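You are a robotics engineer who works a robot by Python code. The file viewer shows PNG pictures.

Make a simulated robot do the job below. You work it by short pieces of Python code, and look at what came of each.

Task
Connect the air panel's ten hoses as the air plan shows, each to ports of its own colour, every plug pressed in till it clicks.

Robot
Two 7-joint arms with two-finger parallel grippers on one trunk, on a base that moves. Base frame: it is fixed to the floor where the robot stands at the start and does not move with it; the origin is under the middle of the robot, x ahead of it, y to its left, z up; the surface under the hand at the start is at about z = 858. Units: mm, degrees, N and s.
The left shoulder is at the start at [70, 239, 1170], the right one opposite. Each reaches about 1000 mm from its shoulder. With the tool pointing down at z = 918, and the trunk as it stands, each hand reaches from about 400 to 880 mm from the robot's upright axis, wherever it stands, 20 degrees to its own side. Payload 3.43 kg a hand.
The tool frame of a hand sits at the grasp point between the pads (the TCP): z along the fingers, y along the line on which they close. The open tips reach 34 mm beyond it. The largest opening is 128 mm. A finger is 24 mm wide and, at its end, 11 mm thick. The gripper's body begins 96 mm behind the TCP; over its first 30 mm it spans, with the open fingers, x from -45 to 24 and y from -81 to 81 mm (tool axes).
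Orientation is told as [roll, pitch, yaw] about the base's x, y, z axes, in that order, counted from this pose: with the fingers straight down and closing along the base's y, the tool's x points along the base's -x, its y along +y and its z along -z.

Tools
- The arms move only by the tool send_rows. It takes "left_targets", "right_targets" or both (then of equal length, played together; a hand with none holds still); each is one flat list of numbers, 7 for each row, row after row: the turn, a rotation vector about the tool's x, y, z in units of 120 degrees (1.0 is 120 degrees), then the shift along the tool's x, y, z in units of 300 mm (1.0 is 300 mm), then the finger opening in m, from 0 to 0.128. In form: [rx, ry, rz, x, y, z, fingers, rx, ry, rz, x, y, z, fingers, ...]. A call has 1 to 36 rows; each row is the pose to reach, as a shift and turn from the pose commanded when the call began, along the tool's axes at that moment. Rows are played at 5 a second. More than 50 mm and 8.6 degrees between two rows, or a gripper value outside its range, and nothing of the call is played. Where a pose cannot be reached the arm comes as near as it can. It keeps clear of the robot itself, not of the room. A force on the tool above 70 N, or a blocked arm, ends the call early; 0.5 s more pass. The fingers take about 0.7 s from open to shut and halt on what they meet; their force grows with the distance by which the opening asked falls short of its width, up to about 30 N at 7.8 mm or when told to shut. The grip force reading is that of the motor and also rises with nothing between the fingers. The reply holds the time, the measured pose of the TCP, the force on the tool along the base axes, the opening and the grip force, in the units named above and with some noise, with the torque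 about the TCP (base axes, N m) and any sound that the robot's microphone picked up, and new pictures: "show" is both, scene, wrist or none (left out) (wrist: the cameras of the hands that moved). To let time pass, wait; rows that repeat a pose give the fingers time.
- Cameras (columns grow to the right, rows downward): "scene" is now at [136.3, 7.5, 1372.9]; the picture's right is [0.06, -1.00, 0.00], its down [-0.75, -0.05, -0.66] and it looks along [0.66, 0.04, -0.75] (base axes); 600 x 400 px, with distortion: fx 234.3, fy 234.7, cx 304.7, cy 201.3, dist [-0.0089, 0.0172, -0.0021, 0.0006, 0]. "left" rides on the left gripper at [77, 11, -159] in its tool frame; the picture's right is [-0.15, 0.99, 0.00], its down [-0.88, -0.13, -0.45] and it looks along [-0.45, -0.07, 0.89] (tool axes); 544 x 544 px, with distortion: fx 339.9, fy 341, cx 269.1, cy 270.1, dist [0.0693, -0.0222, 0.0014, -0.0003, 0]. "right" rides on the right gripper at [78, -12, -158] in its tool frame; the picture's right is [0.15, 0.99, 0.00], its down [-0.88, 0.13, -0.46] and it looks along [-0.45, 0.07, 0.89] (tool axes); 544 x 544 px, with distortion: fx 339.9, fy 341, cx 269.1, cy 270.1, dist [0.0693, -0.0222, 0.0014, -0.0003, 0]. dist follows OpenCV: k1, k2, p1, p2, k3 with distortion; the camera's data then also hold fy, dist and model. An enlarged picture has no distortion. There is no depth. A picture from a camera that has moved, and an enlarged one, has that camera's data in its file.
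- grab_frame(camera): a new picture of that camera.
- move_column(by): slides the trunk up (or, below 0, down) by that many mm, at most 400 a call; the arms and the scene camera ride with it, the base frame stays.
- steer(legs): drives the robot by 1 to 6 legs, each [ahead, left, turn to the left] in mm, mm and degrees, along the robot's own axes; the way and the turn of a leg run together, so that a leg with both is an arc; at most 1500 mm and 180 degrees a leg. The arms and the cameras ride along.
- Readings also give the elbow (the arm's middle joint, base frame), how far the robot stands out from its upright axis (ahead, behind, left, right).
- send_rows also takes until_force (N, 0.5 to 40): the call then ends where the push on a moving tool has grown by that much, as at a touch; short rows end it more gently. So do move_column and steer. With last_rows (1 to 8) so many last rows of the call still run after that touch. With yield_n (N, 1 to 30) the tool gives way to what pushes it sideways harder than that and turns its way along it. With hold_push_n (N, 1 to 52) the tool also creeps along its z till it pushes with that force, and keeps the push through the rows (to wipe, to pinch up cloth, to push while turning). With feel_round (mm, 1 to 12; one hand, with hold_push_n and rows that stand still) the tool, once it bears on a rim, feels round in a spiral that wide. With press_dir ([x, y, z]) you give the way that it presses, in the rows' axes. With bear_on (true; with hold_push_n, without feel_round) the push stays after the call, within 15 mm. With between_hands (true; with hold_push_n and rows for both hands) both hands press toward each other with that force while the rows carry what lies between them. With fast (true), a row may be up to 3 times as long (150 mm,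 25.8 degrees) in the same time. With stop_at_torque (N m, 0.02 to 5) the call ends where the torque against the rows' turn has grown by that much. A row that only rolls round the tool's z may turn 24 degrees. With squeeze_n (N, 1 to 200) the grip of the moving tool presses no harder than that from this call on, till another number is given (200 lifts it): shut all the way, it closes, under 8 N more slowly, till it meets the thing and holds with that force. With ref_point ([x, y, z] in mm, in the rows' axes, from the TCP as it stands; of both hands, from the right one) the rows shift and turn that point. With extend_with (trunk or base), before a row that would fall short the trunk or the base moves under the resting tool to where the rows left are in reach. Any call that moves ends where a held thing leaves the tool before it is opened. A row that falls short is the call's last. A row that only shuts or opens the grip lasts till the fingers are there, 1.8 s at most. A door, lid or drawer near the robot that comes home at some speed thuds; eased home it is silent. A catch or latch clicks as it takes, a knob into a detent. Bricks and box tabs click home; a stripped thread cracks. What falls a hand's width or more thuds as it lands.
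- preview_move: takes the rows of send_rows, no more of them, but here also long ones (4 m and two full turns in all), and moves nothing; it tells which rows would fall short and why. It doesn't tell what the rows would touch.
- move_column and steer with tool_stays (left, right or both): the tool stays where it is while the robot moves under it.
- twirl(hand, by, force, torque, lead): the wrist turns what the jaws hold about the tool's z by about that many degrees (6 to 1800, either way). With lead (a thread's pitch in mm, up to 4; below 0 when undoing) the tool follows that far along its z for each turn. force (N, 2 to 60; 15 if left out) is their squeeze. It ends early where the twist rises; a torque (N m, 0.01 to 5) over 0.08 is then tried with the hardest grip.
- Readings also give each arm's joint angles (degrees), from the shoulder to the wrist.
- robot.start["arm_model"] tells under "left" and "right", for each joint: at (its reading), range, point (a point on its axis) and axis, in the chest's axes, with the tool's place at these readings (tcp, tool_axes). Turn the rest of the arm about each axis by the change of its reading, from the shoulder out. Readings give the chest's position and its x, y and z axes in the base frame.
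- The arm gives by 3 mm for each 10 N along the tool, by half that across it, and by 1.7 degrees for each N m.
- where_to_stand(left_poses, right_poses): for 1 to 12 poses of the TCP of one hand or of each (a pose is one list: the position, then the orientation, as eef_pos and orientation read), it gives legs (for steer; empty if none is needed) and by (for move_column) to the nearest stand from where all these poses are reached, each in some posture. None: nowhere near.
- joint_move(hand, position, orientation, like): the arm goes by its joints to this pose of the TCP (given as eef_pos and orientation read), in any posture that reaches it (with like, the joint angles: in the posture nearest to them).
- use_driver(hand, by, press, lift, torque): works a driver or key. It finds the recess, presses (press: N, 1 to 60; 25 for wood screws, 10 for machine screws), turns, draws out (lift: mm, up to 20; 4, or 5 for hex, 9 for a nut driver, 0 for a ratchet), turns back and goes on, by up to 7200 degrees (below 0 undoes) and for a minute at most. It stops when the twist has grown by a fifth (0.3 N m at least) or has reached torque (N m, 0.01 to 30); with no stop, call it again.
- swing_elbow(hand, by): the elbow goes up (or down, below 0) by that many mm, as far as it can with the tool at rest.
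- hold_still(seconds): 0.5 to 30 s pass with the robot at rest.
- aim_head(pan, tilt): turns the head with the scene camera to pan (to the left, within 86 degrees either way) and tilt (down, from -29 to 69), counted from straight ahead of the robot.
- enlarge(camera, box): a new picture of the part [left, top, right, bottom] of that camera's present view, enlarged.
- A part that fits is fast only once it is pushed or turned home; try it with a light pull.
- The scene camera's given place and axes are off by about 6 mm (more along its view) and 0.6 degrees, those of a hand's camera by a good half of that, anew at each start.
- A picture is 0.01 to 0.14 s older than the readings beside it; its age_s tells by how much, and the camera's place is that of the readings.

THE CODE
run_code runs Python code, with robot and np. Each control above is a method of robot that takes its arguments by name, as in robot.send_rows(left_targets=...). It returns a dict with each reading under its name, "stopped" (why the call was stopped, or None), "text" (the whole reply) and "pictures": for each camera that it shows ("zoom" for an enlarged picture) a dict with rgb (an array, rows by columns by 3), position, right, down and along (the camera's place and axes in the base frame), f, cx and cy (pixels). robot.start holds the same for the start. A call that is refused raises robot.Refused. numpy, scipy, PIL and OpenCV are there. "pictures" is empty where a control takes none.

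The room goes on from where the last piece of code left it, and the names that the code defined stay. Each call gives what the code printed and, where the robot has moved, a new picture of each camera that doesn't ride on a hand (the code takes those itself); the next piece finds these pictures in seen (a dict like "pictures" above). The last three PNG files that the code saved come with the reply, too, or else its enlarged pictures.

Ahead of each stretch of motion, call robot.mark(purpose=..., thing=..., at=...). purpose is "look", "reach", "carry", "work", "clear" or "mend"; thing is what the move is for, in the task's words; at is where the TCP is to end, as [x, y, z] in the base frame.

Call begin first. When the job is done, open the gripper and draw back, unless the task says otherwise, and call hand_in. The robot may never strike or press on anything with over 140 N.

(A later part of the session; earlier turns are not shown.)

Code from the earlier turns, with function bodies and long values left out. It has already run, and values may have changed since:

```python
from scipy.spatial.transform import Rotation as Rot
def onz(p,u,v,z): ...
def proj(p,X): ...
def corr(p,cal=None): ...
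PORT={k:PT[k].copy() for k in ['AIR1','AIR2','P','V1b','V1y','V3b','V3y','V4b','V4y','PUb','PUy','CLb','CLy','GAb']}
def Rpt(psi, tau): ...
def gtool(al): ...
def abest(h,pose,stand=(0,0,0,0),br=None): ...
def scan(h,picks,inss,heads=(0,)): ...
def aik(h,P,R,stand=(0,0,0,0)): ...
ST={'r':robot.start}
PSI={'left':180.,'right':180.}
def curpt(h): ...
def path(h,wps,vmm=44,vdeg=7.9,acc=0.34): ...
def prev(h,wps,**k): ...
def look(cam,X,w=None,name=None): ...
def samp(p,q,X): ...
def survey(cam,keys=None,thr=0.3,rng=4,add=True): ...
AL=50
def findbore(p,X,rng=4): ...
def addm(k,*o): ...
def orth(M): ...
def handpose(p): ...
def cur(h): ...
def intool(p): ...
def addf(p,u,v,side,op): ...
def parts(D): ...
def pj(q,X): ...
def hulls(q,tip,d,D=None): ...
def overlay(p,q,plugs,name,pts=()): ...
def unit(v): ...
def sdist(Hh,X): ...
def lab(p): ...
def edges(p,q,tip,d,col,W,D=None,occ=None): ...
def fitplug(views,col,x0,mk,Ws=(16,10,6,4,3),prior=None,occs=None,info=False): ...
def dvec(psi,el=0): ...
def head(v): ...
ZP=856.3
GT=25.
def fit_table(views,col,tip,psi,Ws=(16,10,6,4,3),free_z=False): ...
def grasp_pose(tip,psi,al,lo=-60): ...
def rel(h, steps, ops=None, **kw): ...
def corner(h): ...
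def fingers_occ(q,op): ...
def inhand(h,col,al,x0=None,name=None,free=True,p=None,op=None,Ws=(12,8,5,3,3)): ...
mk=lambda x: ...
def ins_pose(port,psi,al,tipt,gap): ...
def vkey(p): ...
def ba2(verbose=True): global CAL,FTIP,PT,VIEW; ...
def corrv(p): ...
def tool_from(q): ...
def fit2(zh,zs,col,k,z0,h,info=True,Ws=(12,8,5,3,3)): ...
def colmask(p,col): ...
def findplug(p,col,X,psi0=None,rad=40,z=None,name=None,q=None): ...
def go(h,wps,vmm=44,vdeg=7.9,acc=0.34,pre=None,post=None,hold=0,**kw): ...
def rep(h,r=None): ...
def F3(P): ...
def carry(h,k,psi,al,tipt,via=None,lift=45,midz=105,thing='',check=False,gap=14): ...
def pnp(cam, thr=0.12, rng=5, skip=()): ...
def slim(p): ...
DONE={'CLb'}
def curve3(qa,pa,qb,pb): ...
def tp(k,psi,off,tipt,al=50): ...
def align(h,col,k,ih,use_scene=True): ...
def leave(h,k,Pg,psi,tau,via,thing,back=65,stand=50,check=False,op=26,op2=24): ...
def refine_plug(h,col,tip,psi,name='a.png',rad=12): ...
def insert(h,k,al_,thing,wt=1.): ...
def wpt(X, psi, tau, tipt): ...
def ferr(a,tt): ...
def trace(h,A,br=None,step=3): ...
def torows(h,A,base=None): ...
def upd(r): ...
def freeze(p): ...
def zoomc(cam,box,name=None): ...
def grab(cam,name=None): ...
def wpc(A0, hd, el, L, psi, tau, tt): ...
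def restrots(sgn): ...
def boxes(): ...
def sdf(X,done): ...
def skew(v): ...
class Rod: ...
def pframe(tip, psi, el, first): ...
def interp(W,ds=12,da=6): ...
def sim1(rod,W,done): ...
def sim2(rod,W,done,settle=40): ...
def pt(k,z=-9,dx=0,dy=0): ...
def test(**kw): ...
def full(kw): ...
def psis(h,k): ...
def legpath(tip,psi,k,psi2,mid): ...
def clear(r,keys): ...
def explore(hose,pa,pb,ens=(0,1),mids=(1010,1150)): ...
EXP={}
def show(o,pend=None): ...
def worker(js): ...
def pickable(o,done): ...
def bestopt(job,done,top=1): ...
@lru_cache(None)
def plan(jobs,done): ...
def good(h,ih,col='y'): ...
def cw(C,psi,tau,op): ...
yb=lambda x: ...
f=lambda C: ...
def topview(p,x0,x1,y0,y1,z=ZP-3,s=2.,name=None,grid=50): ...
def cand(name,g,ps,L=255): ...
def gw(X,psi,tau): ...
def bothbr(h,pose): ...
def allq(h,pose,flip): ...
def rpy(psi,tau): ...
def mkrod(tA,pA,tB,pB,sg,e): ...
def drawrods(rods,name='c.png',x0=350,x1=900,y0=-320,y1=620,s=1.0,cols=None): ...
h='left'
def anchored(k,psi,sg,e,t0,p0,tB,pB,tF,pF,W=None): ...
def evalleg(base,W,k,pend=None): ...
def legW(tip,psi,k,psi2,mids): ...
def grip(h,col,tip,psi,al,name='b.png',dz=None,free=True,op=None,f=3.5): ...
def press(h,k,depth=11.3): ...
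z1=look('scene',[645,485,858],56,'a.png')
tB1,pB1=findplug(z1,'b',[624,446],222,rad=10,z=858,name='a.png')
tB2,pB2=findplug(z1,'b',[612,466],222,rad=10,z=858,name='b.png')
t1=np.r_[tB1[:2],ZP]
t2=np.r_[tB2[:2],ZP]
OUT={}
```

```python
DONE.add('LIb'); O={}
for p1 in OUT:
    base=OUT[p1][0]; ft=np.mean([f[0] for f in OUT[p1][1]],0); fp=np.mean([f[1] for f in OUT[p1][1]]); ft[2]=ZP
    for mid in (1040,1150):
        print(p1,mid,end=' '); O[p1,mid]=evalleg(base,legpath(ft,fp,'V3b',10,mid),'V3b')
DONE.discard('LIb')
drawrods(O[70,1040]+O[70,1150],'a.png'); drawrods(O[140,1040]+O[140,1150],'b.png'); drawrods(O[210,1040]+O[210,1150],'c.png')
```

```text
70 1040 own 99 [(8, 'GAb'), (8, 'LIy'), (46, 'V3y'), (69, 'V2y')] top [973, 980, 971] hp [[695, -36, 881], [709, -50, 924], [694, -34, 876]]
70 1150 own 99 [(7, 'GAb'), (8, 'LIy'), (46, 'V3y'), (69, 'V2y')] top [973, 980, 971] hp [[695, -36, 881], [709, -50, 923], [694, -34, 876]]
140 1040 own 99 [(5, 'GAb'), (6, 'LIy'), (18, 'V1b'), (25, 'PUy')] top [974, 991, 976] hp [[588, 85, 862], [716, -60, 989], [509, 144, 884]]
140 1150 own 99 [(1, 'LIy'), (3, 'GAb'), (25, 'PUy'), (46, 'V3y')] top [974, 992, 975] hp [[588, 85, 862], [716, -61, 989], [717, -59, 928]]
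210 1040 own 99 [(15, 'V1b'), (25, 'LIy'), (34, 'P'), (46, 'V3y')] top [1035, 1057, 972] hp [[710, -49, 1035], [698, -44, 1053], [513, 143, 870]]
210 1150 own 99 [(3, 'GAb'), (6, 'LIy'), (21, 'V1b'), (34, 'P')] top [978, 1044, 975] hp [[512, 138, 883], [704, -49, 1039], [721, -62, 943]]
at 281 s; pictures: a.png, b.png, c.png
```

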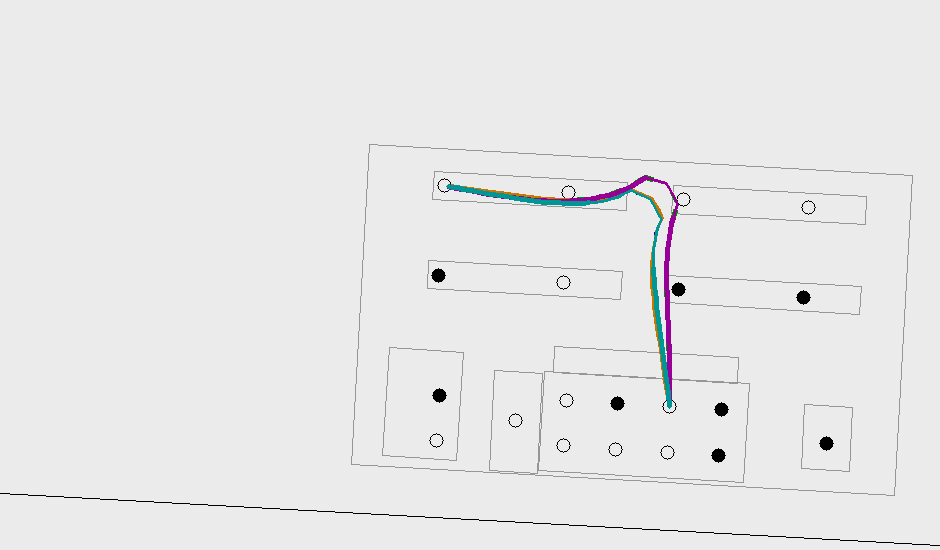

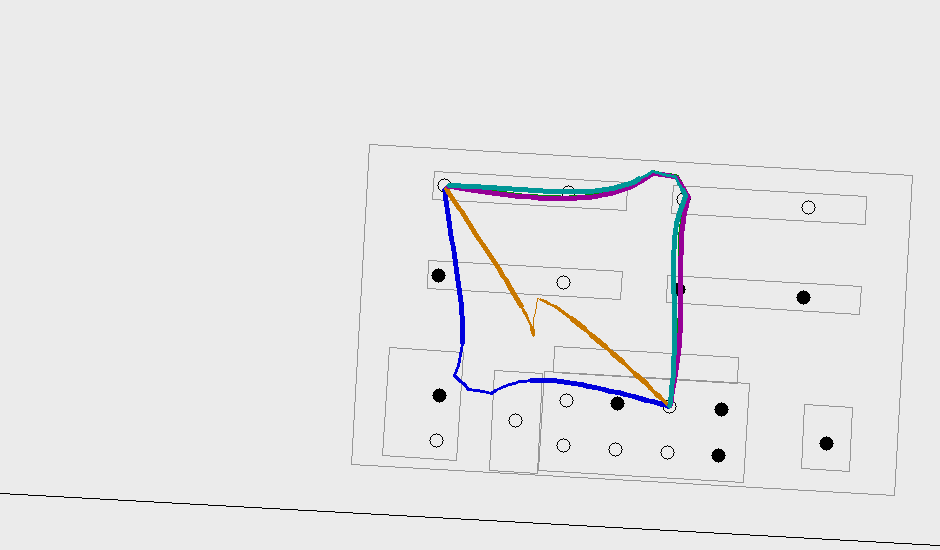

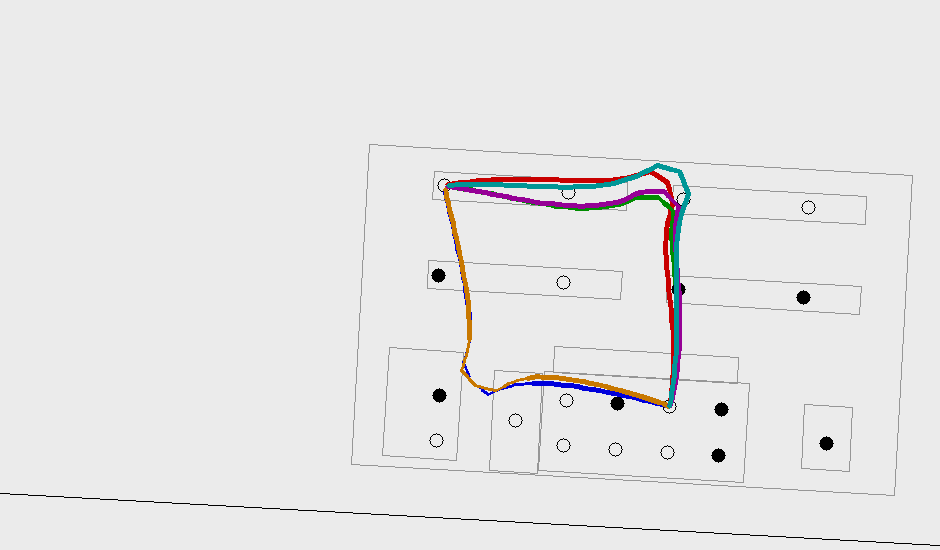

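```python
print(list(EXP))
for job in EXP:
    if job[0] in('bC','yC'):
        print(job); pend=[k for k in PORT if k not in DONE and k not in job[1:]]
        for v,o in bestopt(job,DONE,top=6): print('%.0f'%v,end=' '); show(o,pend)
z=zoomc('scene',[310,130,450,223],'b.png'); im=topview(z,640,980,-480,40,s=1.7,name='a.png')
grab('right','c.png');
```

```text
[('yD', 'V4y', 'CLy'), ('bC', 'V1b', 'GAb'), ('yC', 'V1y', 'GAy'), ('bA', 'V2b', 'PUb'), ('bB', 'V3b', 'LIb'), ('yA', 'V3y', 'LIy'), ('yA', 'V2y', 'PUy'), ('yB', 'V3y', 'LIy'), ('yB', 'V2y', 'PUy'), ('kA', 'AIR1', 'P'), ('bB', 'V2b', 'PUb'), ('bA', 'V3b', 'LIb'), ('c150', 'PUb', 'V2b'), ('c180', 'PUb', 'V2b')]
('bC', 'V1b', 'GAb')
23 bC L GAb 140 -> V1b -10 1010 own 99 free [([817, -44, 852], 71), ([807, -22, 853], 75)] hp [[507, -162, 993], [508, -162, 995]] [('V3b', 24), ('V1y', 46), ('V2y', 48)]
14 bC L GAb 140 -> V1b -70 1010 own 99 free [([817, -44, 852], 71), ([807, -22, 853], 75)] hp [[508, -157, 1022], [505, -160, 987]] [('V3b', 15), ('V2y', 39), ('V1y', 44)]
10 bC L GAb 140 -> V1b -10 1150 own 172 free [([817, -44, 852], 71), ([807, -22, 853], 75)] hp [[507, -162, 993], [497, -159, 948]] [('V3b', 11), ('V2y', 32), ('V3y', 34)]
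10 bC L V1b -10 -> GAb -70 1150 own 139 free [([814, -110, 853], 13), ([808, -109, 852], 11)] hp [[519, -128, 880], [507, -135, 900]] [('V3b', 19), ('V1y', 47), ('V2y', 55)]
9 bC L V1b -10 -> GAb -70 1010 own 139 free [([814, -110, 853], 13), ([808, -109, 852], 11)] hp [[519, -128, 880], [508, -130, 893]] [('V3b', 18), ('V1y', 47), ('V2y', 55)]
6 bC L GAb 140 -> V1b -70 1150 own 5 free [([817, -44, 852], 71), ([807, -22, 853], 75)] hp [[658, 102, 859], [501, 32, 887]] [('PUy', 15), ('P', 30), ('V1y', 43)]
('yC', 'V1y', 'GAy')
27 yC L GAy 180 -> V1y -45 1010 own 148 free [([919, -27, 852], 67), ([916, -19, 852], 72)] hp [[614, -29, 880], [583, -53, 869]] [('V1b', 28), ('V2y', 31), ('V3b', 31)]
27 yC L GAy 180 -> V1y -45 1150 own 147 free [([919, -27, 852], 67), ([916, -19, 852], 72)] hp [[614, -29, 880], [596, -38, 879]] [('V1b', 28), ('V2y', 33), ('V3b', 37)]
21 yC L GAy 180 -> V1y -80 1010 own 146 free [([919, -27, 852], 67), ([916, -19, 852], 72)] hp [[599, -42, 866], [578, -59, 863]] [('V1b', 23), ('V3b', 29), ('V2y', 30)]
21 yC L GAy 180 -> V1y -80 1150 own 147 free [([919, -27, 852], 67), ([916, -19, 852], 72)] hp [[599, -42, 866], [576, -57, 865]] [('V1b', 23), ('V3b', 26), ('V2y', 28)]
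17 yC L GAy 100 -> V1y -80 1150 own 99 free [([919, -37, 852], 59), ([906, -45, 852], 67)] hp [[605, -29, 859], [633, -3, 921]] [('V1b', 18), ('V2y', 40), ('PUy', 54)]
16 yC R V1y -80 -> GAy 100 1150 own 139 free [([826, -52, 853], -8), ([814, -67, 852], -8)] hp [[574, -68, 858], [566, -79, 867]] [('V1b', 26), ('V3b', 33), ('V2y', 33)]
at 281 s; pictures: b.png, a.png, c.png
```

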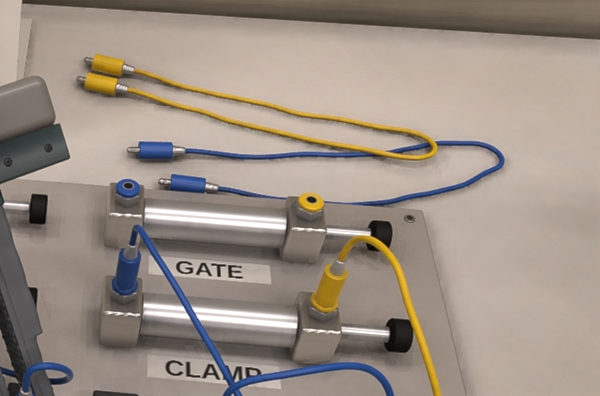

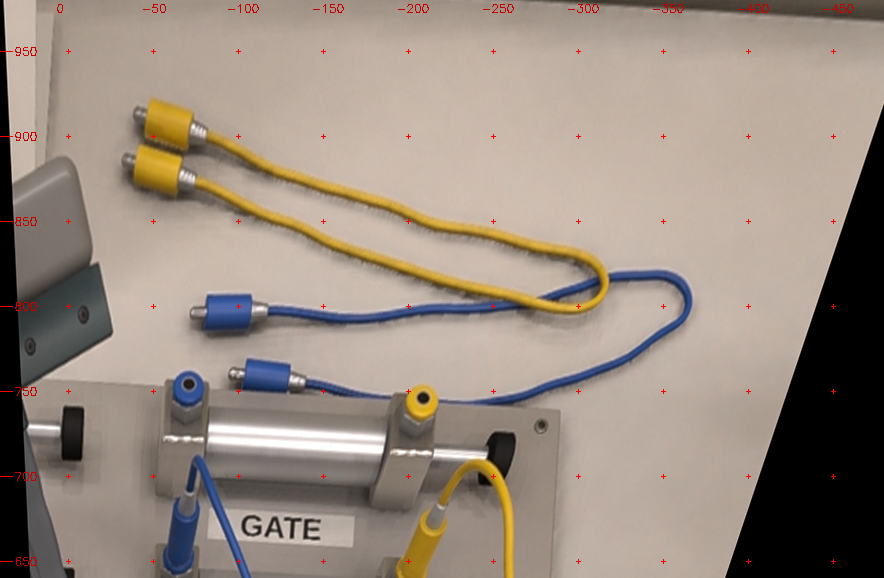

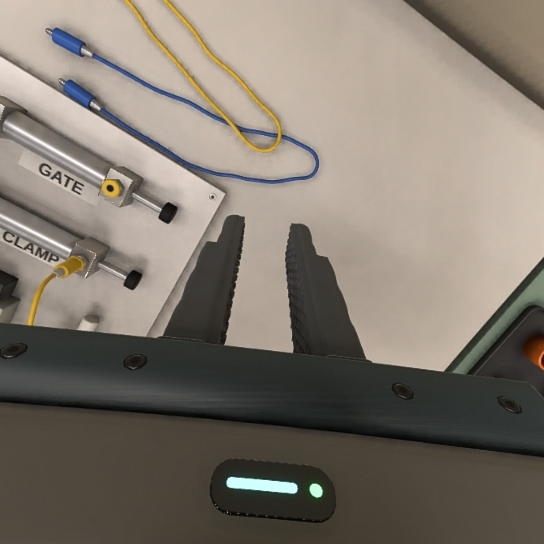

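```python
Pg,psi,tau=grasp_pose(np.r_[607,426,ZP],224,AL,lo=0)
print(bothbr('left',(Pg,psi,tau)))
wp=leave(h,'V2b',Pg,psi,tau,[(np.array([590,200,1075.]),110,-5),(np.array([635,400,1020.]),195,35)],'blue hose plug for LIFT',stand=55,op2=20)
zh=look(h,[625,445,858],150,'a.png'); grab(h,'b.png'); zoomc('scene',[200,150,400,283],'c.png');
```

```text
[(8, [93, 41, -137, 42, 155, -107, 32]), (-15, [-81, 150, 2, 42, -173, -104, 16]), (8, [93, 41, -137, 42, -25, 107, -148])]
31 rows: every row is in reach
left t 290.3 pos [633.7 456.9 931.9] psi 224.2 tau 50.1 F [0.2, 0.6, -0.2] open 20.1 grip 0.0 q [  93   48 -118   49  142 -111   42]
   err [-4.5  0.8 -4.4]
at 290 s; pictures: scene, a.png, b.png, c.png
```

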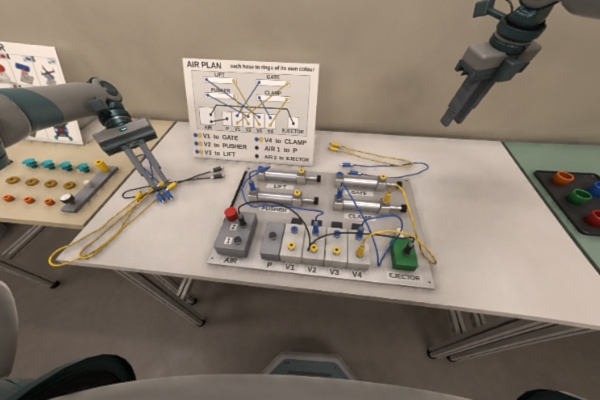

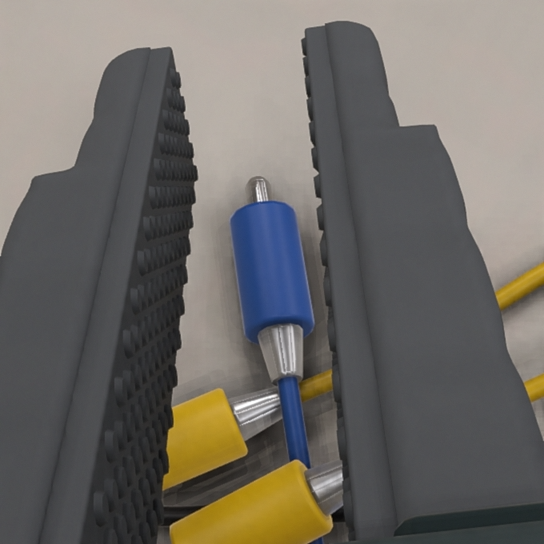

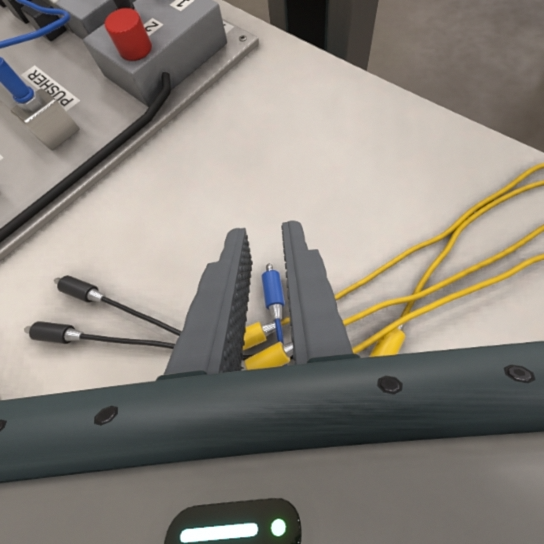

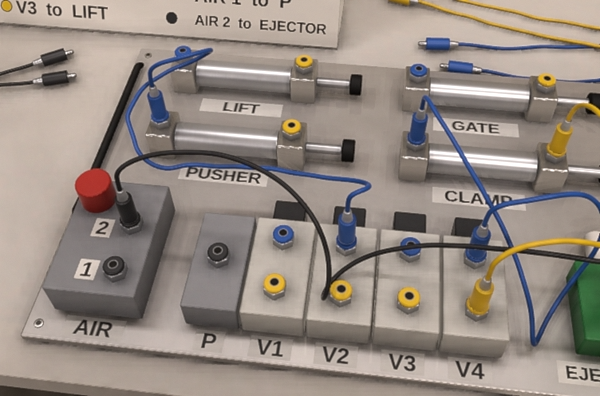

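```python
def fit2(h,col,tip,psi,el=0,w=130,names=('a.png','b.png'),scene=True):
    c=np.array(tip)-22*dvec(psi,el); zh=look(h,c,w); qh=corr(zh); V=[(zh,qh)]; occ=[fingers_occ(corr(intool(zh)),ST['r'][h+'_opening'])]
    if scene: zs=look('scene',c,40); qs=corr(zs); V.append((zs,qs)); occ.append([])
    mk=lambda x:(x[:3],dvec(x[3],x[4]))
    x=fitplug(V,col,np.r_[tip,psi,el],mk,Ws=(14,9,6,4,3),occs=occ,info=True)
    overlay(zh,qh,[mk(x)],names[0])
    if scene: overlay(zs,qs,[mk(x)],names[1])
    print('  fit2',np.round(x,1),'centre z %.1f'%(x[2]-22.5*np.sin(np.radians(x[4])))); return x
xB1=fit2(h,'b',np.r_[607,426,853.],224,-10)
print(onz(corr(zh),300,470,880))
zs=look('scene',[620,460,858],40,'c.png'); qs=corr(zs)
xB2=fitplug([(zs,qs)],'b',np.r_[596,446,854.,224,-10],lambda x:(x[:3],dvec(x[3],x[4])),Ws=(14,9,6,4,3),prior=lambda x:np.array([(x[2]-854)*5])); print(xB2)
overlay(zs,qs,[(xB2[:3],dvec(*xB2[3:]))],'c.png')
```

```text
fit n [[21, 72, 15], [15, 71, 7]] inl 0.89
  fit2 [609.8 427.6 855.4 227.5  -6.1] centre z 857.7
[654.2 477.2 880. ]
[597.5 446.1 854.  225.5 -12.9]
at 290 s; pictures: a.png, b.png, c.png
```

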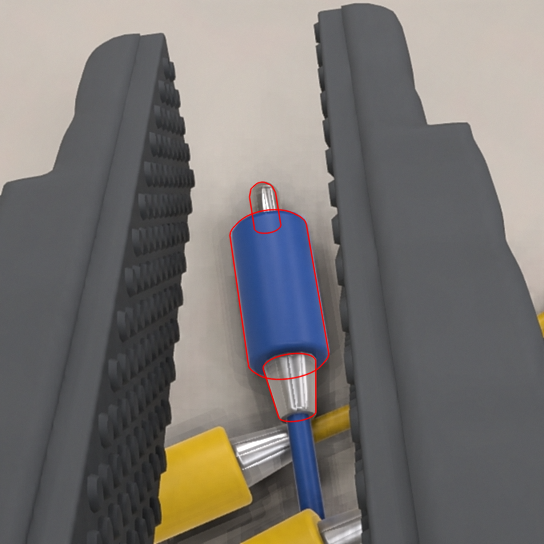

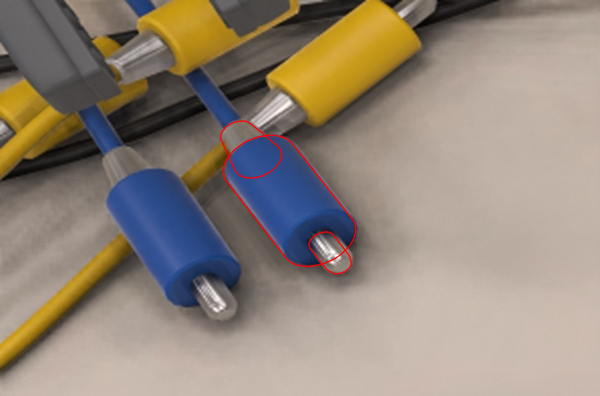

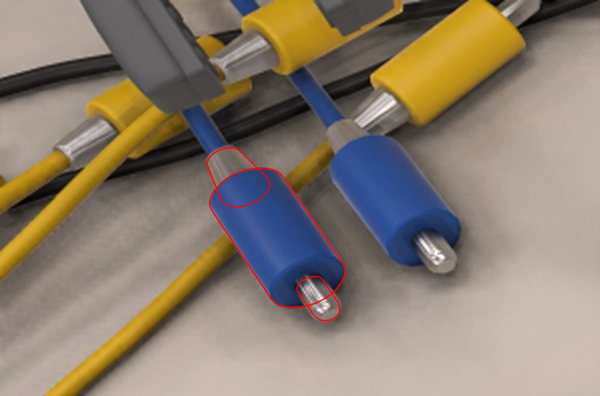

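```python
def grip3(h,col,x,side=0.,op=20,name='b.png',deep=4.5,f=3.5,zmax=853,free=True,al=None):
    al=al or AL
    tip,psi,el=np.array(x[:3]),x[3],x[4]; psi=(psi-PSI[h]+180)%360-180+PSI[h]; tau=al+el; R=Rpt(psi,tau); g,d,up=gtool(al)
    Pg=tip-R@(g+GT*d)-0.6*dvec(psi)+side*dvec(psi+90)
    P0=cur(h)[0]; hz=P0[2]-Pg[2]
    robot.mark(purpose='reach',thing={'b':'blue','y':'yellow','k':'black'}[col]+' hose plug',at=F3(Pg))
    r=go(h,[(Pg+[0,0,min(18,hz*.45)],psi,tau,op),(Pg+[0,0,-deep],psi,tau,op)],vmm=18,until_force=f)
    c=corner(h); print('corner',c)
    if c[2]>zmax: print('STOPPED HIGH'); look(h,tip-22*dvec(psi),130,name); return None
    rel(h,[[0,0,0]],ops=[0])
    return inhand(h,col,al,name=name,free=free)
ih=grip3(h,'b',xB1,side=3.0,op=21); 
if ih: print(good(h,ih,'b'))
look('scene',[630,470,858],56,'a.png');
```

```text
left t 293.3 pos [642.1 454.9 882.8] psi 227.7 tau 44.2 F [0.0, 1.7, 0.7] open 20.0 grip 0.0 q [  91   49 -116   52  138 -101   45]
   ["stopped in row 5 (left hand): the force on the tool changed by as much as was asked; the commanded pose now lies on the row's line, as far along as the tool got"]
   err [ 2.4 -1.   2.4]
corner [631.8 443.9 850.1]
left t 293.8 pos [640.6 454.6 883.3] psi 227.6 tau 44.0 F [-0.1, -0.7, 0.6] open 12.9 grip 30.2 q [  91   50 -116   53  138 -101   45]
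  fit n [[19, 12, 8]] inl 0.81
  in hand: along 0.14 side -0.45 up 0.72 yaw -0.64 pitch -1.09 tip [ 9.31 -0.45 48.94]
True
at 294 s; pictures: scene, b.png, a.png
```

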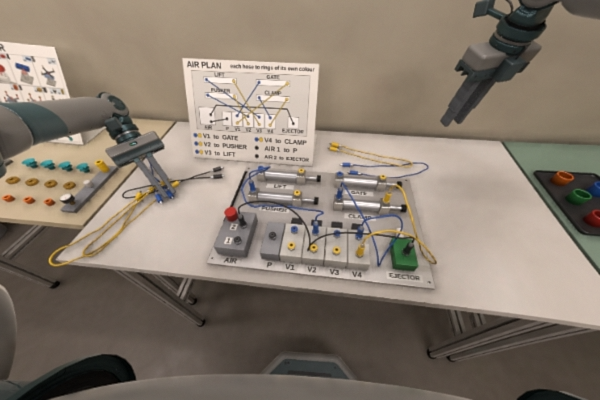

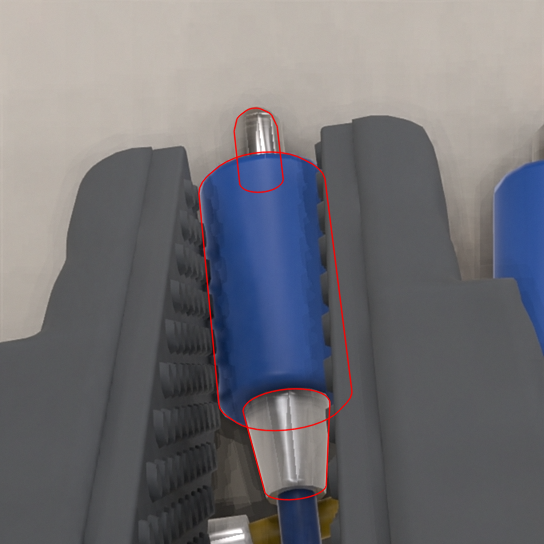

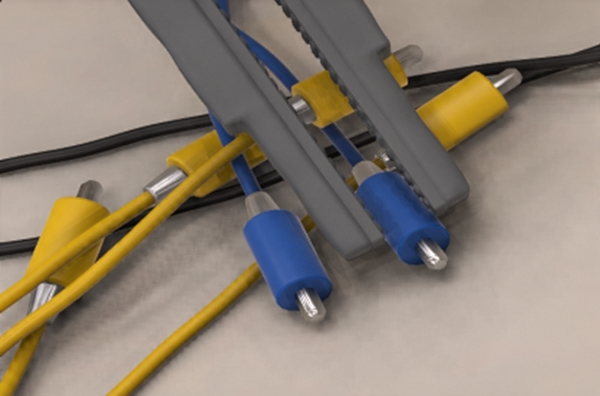

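```python
def carry2(h,k,psi,tipt,via,thing,gap=14,check=False,**kw):
    Pi=ins_pose(PORT[k],psi,AL,tipt,gap)
    wp=via+[(Pi[0]+[0,0,30],psi+np.clip((via[-1][1]-psi)*.05,-3,3),Pi[2]+4),Pi]
    r=prev(h,wp)
    if check or 'every row is in reach' not in r['text']: return False
    robot.mark(purpose='carry',thing=thing,at=F3(Pi[0]))
    r=go(h,wp,hold=1,**kw); return not r['stopped']
tt=ih[0]
ok=carry2(h,'LIb',140,tt,[wpt([604,412,880],227,43,tt),wpt([612,350,915],215,32,tt),wpt([670,260,985],175,-10,tt)],'blue hose plug to LIFT')
if ok: off=align(h,'b','LIb',ih)
z=zoomc('scene',[30,130,300,309]); im=topview(z,350,900,130,680,s=1.5,name='c.png')
```

```text
19 rows: every row is in reach
left t 299.2 pos [696.2 193.7 957.2] psi 140.0 tau -39.8 F [-0.2, 0.2, 0.9] open 12.8 grip 29.8 q [ 100   54 -109  119   68  -43   35]
   err [ 0.1  1.8 -3.2]
  pnp left 4 ['PUy', 'LIb', 'LIy', 'GAy'] [-0.93  0.23 -0.17 -0.01 -0.02 -0.06] worst 0.9
  pnp scene 11  [ 0.01  0.05  0.12 -0.   -0.    0.01] worst 0.4
  fit n [[19, 10, 7], [0, 11, 10]] inl 0.89
  offset: model [-1.42  2.14 11.6 ] [ 0.44 -0.87]  fit [-1.04  2.63 11.31] [-0.13  0.9 ] along view -0.10
at 299 s; pictures: scene, a.png, b.png, c.png
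```

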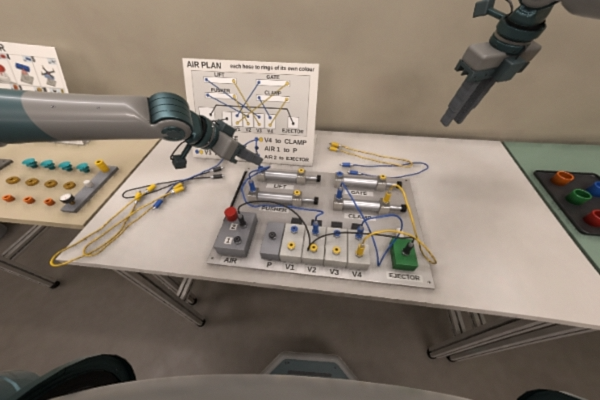

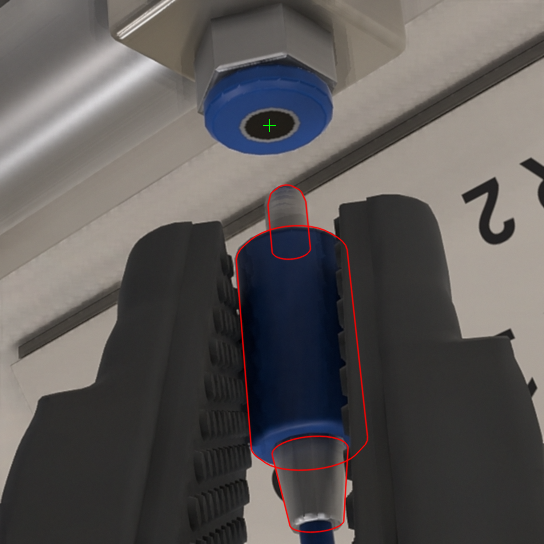

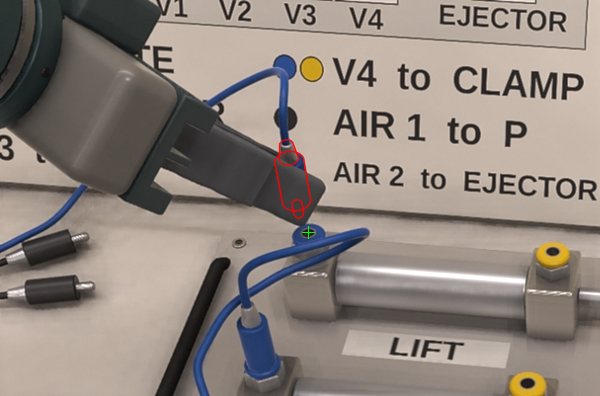

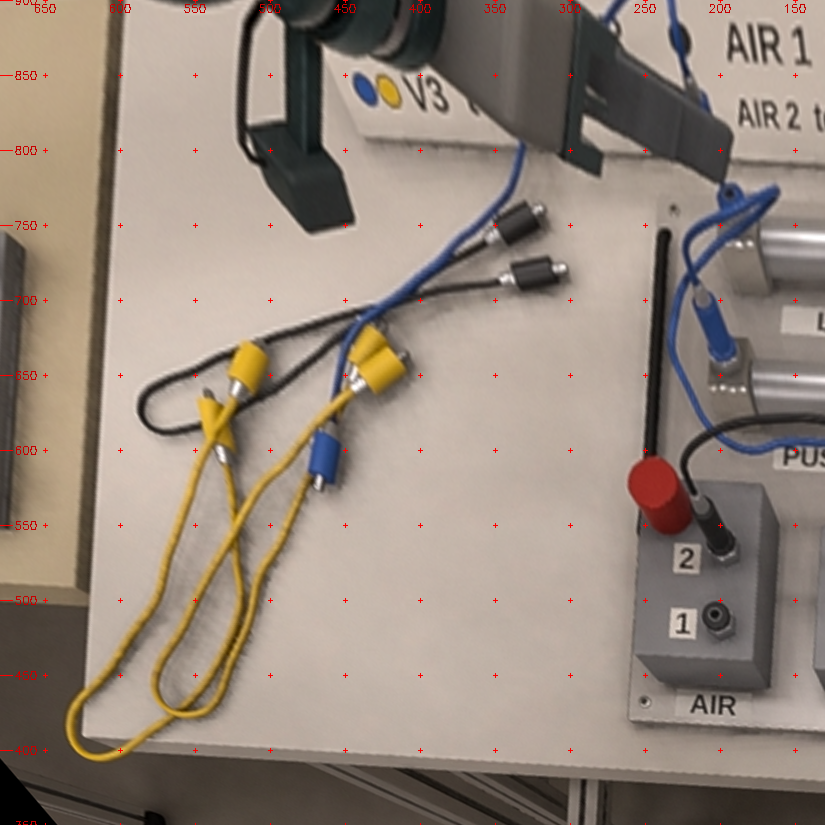

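```python
def insert(h,k,al_,thing,wt=1.):
    off,tilt=al_[0],al_[1]*wt
    P0,psi,_=curpt(h); R0=cur(h)[1]; dh=dvec(psi); o=np.r_[-off[:2],0]; gap=off[2]
    robot.mark(purpose='work',thing=thing,at=F3(P0+o-[0,0,gap+9]))
    d=unit(np.array([*np.radians(tilt),-1])); rv=np.cross(d,[0,0,-1.]) if np.linalg.norm(tilt)>1.2 else np.zeros(3)
    lev=R0@(gtool(AL)[0]+GT*gtool(AL)[1])
    n=max(3,int(np.ceil((gap-3)/4.5))); zs_=list(np.linspace(0,gap-3,n+1)[1:])+list(gap+np.arange(-1,6.1,1.75)); rows=[]
    for i,z in enumerate(zs_):
        s=min(1,(i+1)/(n-1)); Rr_=Rot.from_rotvec(rv*s); sh=o*s+[0,0,-z]+lev-Rr_.apply(lev)
        rows+=[*(np.degrees(R0.T@rv*s)/120),*(R0.T@sh/300),0.]
    r=upd(robot.send_rows(**{h+'_targets':[float(x) for x in rows]},until_force=8)); rep(h,r)
    dep=(P0+R0@(gtool(AL)[0]+GT*gtool(AL)[1]))[2]-(cur(h)[0]+cur(h)[1]@(gtool(AL)[0]+GT*gtool(AL)[1]))[2]-gap; print('   depth %.1f'%dep)
    if (r['stopped'] or r[h+'_force'][2]>7.5) and dep<3.5: print('NOT IN'); look(h,PORT[k]+[0,0,14],130,'c.png'); return False
    return press(h,k)
ok=insert(h,'LIb',off,'blue hose plug into LIFT'); print(ok,DONE)
z1=look('scene',[630,455,858],56,'a.png')
```

```text
left t 301.3 pos [697.1 189.4 944.3] psi 140.1 tau -39.8 F [-1.1, 3.5, 3.8] open 12.8 grip 30.1 q [ 100   54 -110  118   65  -41   37]
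   depth 1.6
left t 303.1 pos [696.  191.4 935.9] psi 140.1 tau -40.3 F [-2.7, 3.8, 12.8] open 12.8 grip 30.5 q [  98   54 -110  118   64  -41   38]
   ['heard: snap']
left t 304.0 pos [696.8 190.4 935.9] psi 139.9 tau -39.9 F [-0.8, 1.0, 1.0] open 12.8 grip 30.3 q [  99   54 -110  118   64  -41   37]
left t 304.7 pos [697.3 190.7 936.6] psi 140.0 tau -39.5 F [-0.4, 2.1, -3.5] open 12.8 grip 30.1 q [  99   54 -110  118   65  -42   37]
True {'AIR2', 'EJ', 'PUb', 'CLy', 'V4y', 'LIb', 'CLb', 'V4b', 'V2b'}
at 305 s; pictures: scene, c.png, a.png
```

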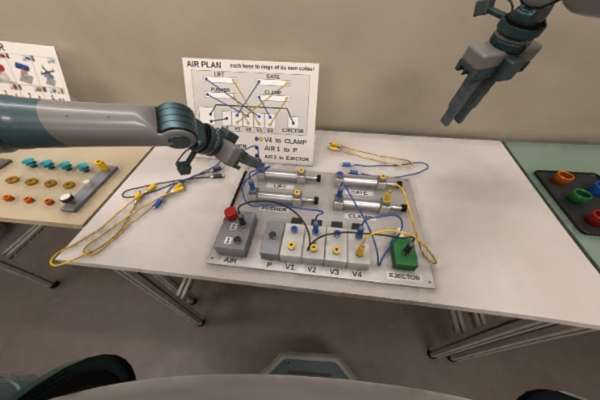

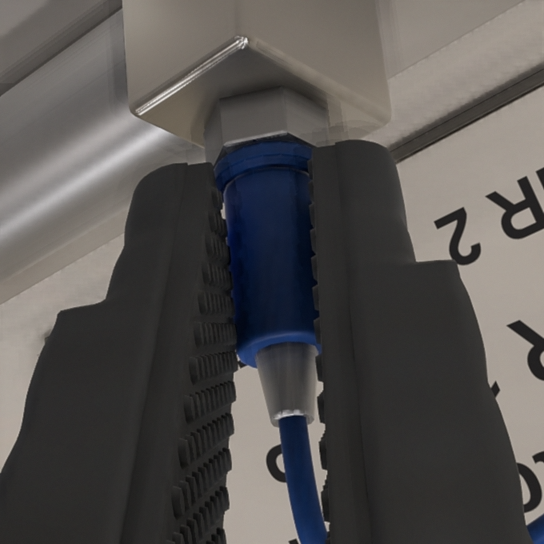

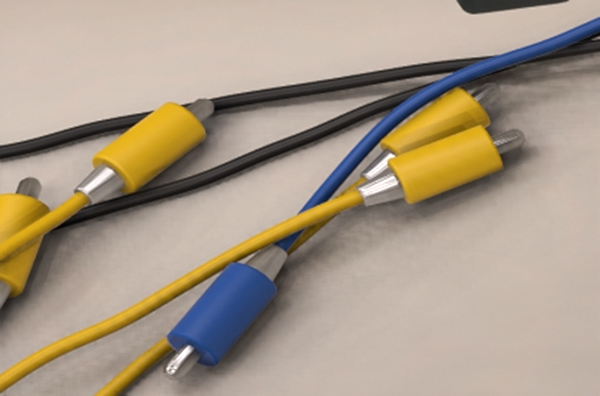

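```python
qs=corr(z1); a=onz(qs,168,374,855); b=onz(qs,280,249,860); print(a,b,head(a-b)%360)
xB2=fitplug([(z1,qs)],'b',np.r_[a,head(a-b)%360,-5],lambda x:(x[:3],dvec(x[3],x[4])),Ws=(14,9,6,4,3),prior=lambda x:np.array([(x[2]-856)*5])); print(xB2)
Pg,psi,tau=grasp_pose(np.r_[xB2[:2],ZP],xB2[3],AL,lo=0)
wp=leave(h,'LIb',Pg,psi,tau,[(np.array([630,350,1020.]),155,10)],'blue hose second plug',stand=55,op2=19)
xB2=fit2(h,'b',xB2[:3],xB2[3],xB2[4],w=150); zh=look(h,xB2[:3]-30*dvec(xB2[3]),260,'c.png')
```

```text
[571.8 466.4 855. ] [612.7 452.2 860. ] 160.86476887685532
[570.6 464.6 856.  171.2   1. ]
16 rows: every row is in reach
left t 309.6 pos [613.9 458.4 934.7] psi 171.3 tau 50.0 F [0.3, 0.9, 0.4] open 19.2 grip 0.2 q [ 100   38 -130   61  120 -115    6]
   err [ 0.4  0.5 -1.7]
  fit n [[20, 29, 15], [19, 74, 14]] inl 0.91
  fit2 [570.7 466.5 854.7 167.2  -2.3] centre z 855.5
at 310 s; pictures: scene, a.png, b.png, c.png
```

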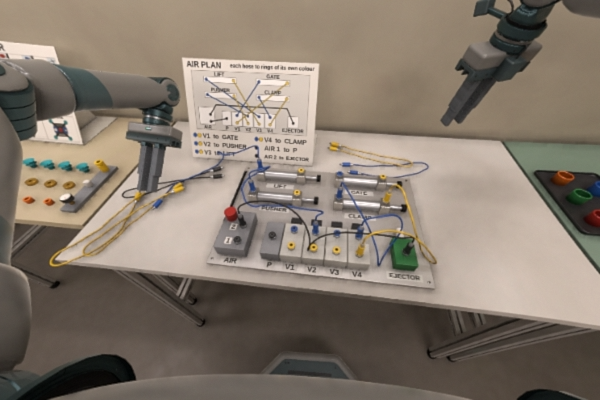

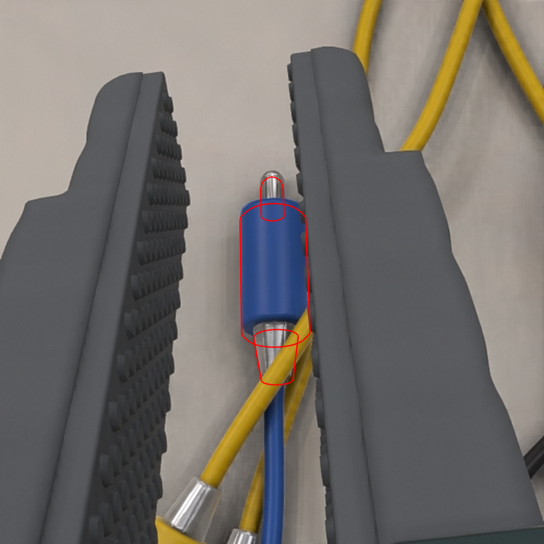

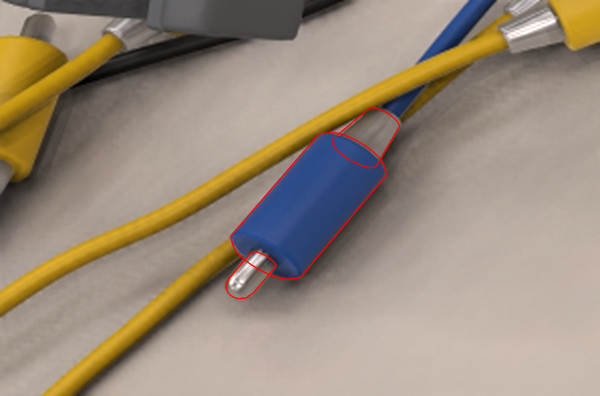

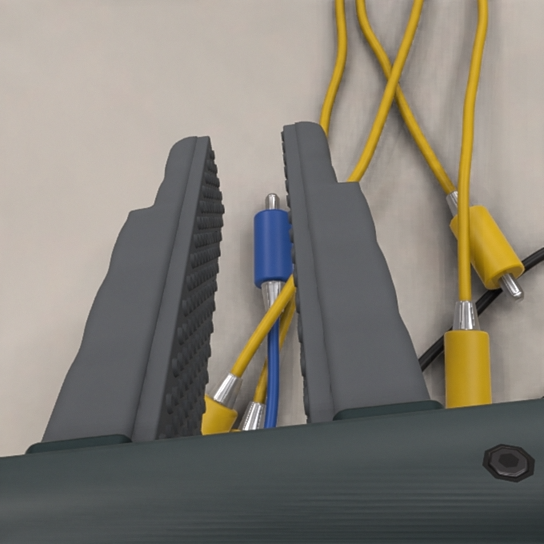

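```python
xB2=np.array([570.0,466.5,856.3,167.5,0])
Pg,psi,tau=grasp_pose(xB2[:3],xB2[3],AL,lo=0); Pg=Pg+3*dvec(psi)
robot.mark(purpose='reach',thing='blue hose second plug',at=F3(Pg+[0,0,3]))
r=go(h,[(Pg+[0,0,18],psi,tau,19),(Pg+[0,0,1.5],psi,tau,19)],vmm=18,until_force=2.5); print(corner(h))
look(h,xB2[:3]-22*dvec(psi),130,'a.png'); look('scene',xB2[:3]-22*dvec(psi),40,'b.png');
```

```text
left t 312.2 pos [609.5 456.8 884.8] psi 167.5 tau 50.0 F [0.4, 0.6, 2.1] open 19.2 grip 0.0 q [  97   37 -131   62  118 -111    4]
   err [ 0.2 -1.   2. ]
[591.6 460.8 853.8]
at 312 s; pictures: scene, a.png, b.png
```

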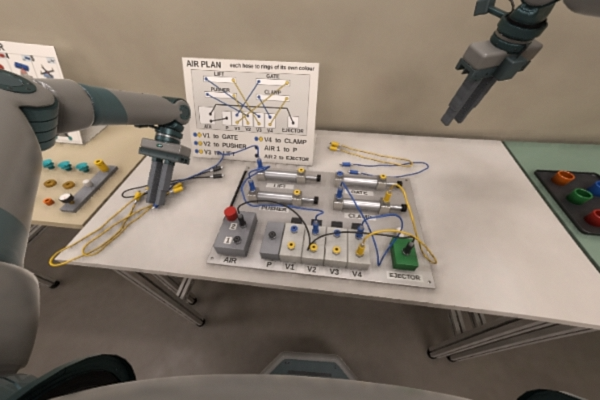

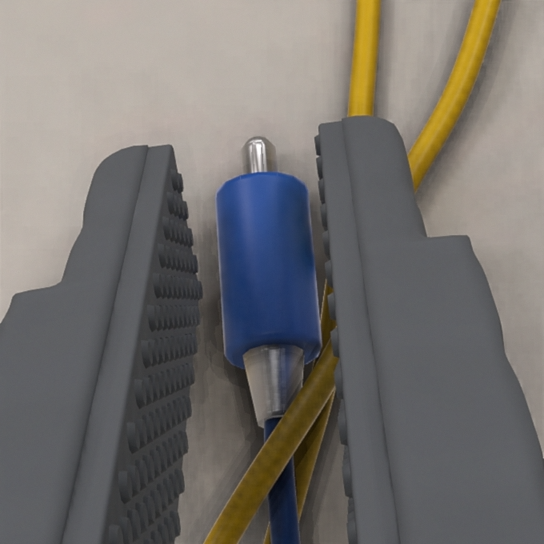

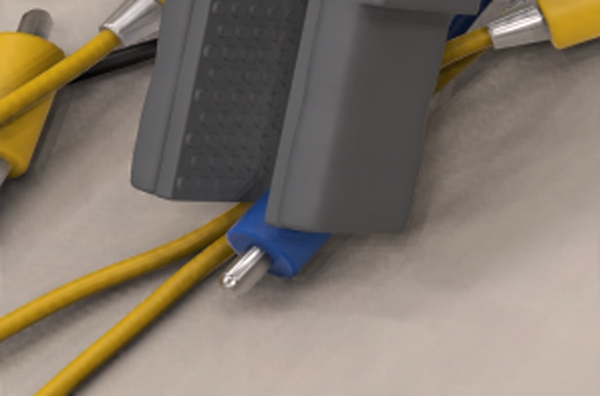

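```python
d=dvec(psi); n=dvec(psi-90); n=n if n[1]<0 else -n
robot.mark(purpose='carry',thing='blue hose second plug, out from under the yellow hose',at=F3(cur(h)[0]+38*d+22*n))
r=rel(h,[[0,0,.8],[0,0,.8],[0,0,5]+3*d,[0,0,7]+14*d+4*n,[0,0,7]+27*d+12*n,[0,0,5]+36*d+20*n,[0,0,2]+38*d+22*n,[0,0,2]+38*d+22*n],ops=[19,0,0,0,0,0,0,0])
ih=inhand(h,'b',AL,name='a.png'); look('scene',xB2[:3]-10*dvec(psi),56,'b.png'); print(corner(h))
```

```text
left t 314.3 pos [566.4 444.5 885.9] psi 167.4 tau 50.1 F [0.6, -0.1, 0.7] open 12.8 grip 29.9 q [  99   42 -130   75  118 -108   12]
  fit n [[21, 15, 9]] inl 0.82
  in hand: along -0.91 side 0.81 up -4.70 yaw 2.21 pitch -0.86 tip [ 4.48  0.81 51.62]
[548.5 448.5 854.8]
at 317 s; pictures: scene, a.png, b.png
```

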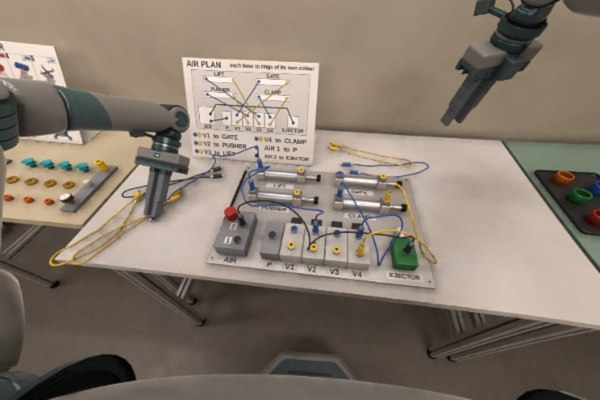

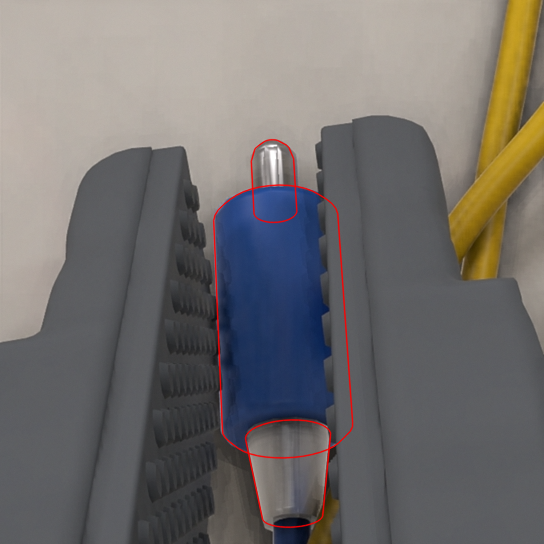

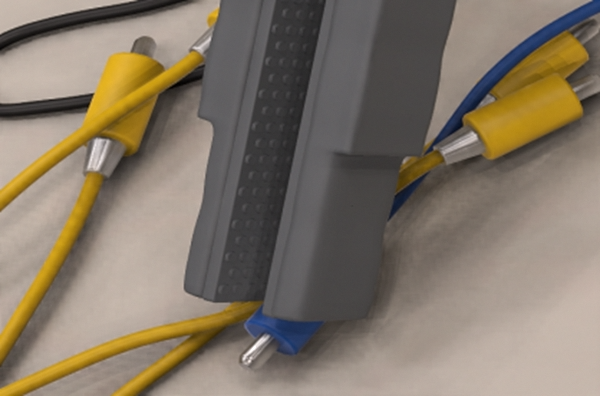

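```python
p0=grab(h); g,dd,up=gtool(AL); u,v=proj(corr(intool(p0)),g+5*dd); zh=zoomc(h,[u-48,v-48,u+48,v+48]); qh=corr(zh)
Pt,Rt=cur(h); tipw=Pt+Rt@ih[0]; print(tipw)
def loc(X): V=X-tipw; return np.round([V@dvec(psi),V@dvec(psi-90),X[2]],1)
for uv in [(540,120),(452,245),(325,510),(525,10),(480,275)]:
    print(uv,[loc(onz(qh,*uv,z)) for z in (851.3,856)])
zs=look('scene',tipw-25*dvec(psi),30,'b.png'); qs=corr(zs)
look(h,tipw-50*dvec(psi),220,'a.png');
```

```text
[525.1 454.6 856.2]
(540, 120) [array([  1. ,  30.7, 851.3]), array([ -1.8,  30.2, 856. ])]
(452, 245) [array([-13.4,  18.7, 851.3]), array([-15.8,  18.5, 856. ])]
(325, 510) [array([-42.8,   1.4, 851.3]), array([-44.5,   1.6, 856. ])]
(525, 10) [array([ 16. ,  31.1, 851.3]), array([ 12.9,  30.6, 856. ])]
(480, 275) [array([-17.6,  21.3, 851.3]), array([-19.9,  21.1, 856. ])]
at 319 s; pictures: b.png, a.png
```

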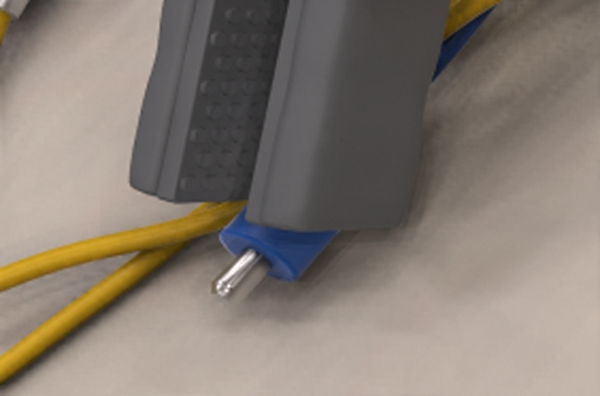

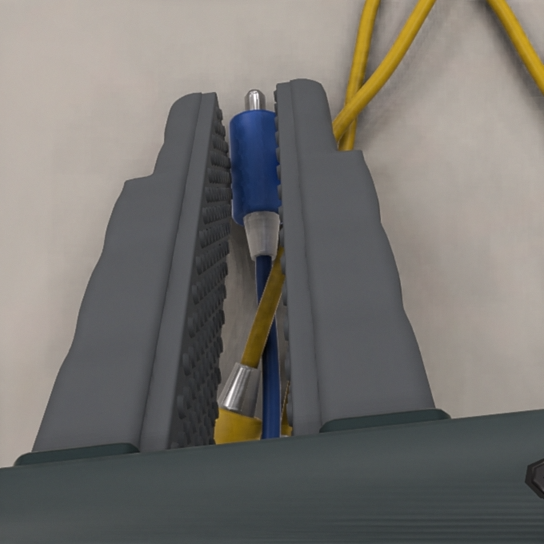

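```python
P0,psi0,tau0=curpt(h); piv=tipw-62*dvec(psi0); tt=ih[0]
def sw(a,fw,z): return wpt(np.r_[(piv+(62+fw)*dvec(psi0+a))[:2],tipw[2]+z],psi0+a,tau0,tt)
wp=[sw(1,1,5),sw(14,6,7),sw(26,10,5),sw(28,11,0.5)]
robot.mark(purpose='carry',thing='blue hose second plug, out from under the yellow hose',at=F3(wp[-1][0]))
r=go(h,wp,vmm=14,vdeg=6)
ih=inhand(h,'b',AL,name='b.png'); Pt,Rt=cur(h); tipw=Pt+Rt@ih[0]; psi=curpt(h)[1]; look(h,tipw-50*dvec(psi),220,'a.png'); look('scene',tipw-25*dvec(psi),40,'c.png'); print(corner(h))
```

```text
left t 321.0 pos [557.1 430.  886.7] psi 195.4 tau 50.1 F [0.5, 0.0, 0.2] open 12.8 grip 29.6 q [  99   48 -130   72  133 -104   29]
   err [ 0.7 -2.1  0.4]
  fit n [[21, 15, 9]] inl 0.98
  in hand: along -0.95 side 0.79 up -4.66 yaw 2.16 pitch -0.96 tip [ 4.49  0.79 51.57]
[539.4 425.1 855.7]
at 321 s; pictures: scene, b.png, a.png, c.png
```

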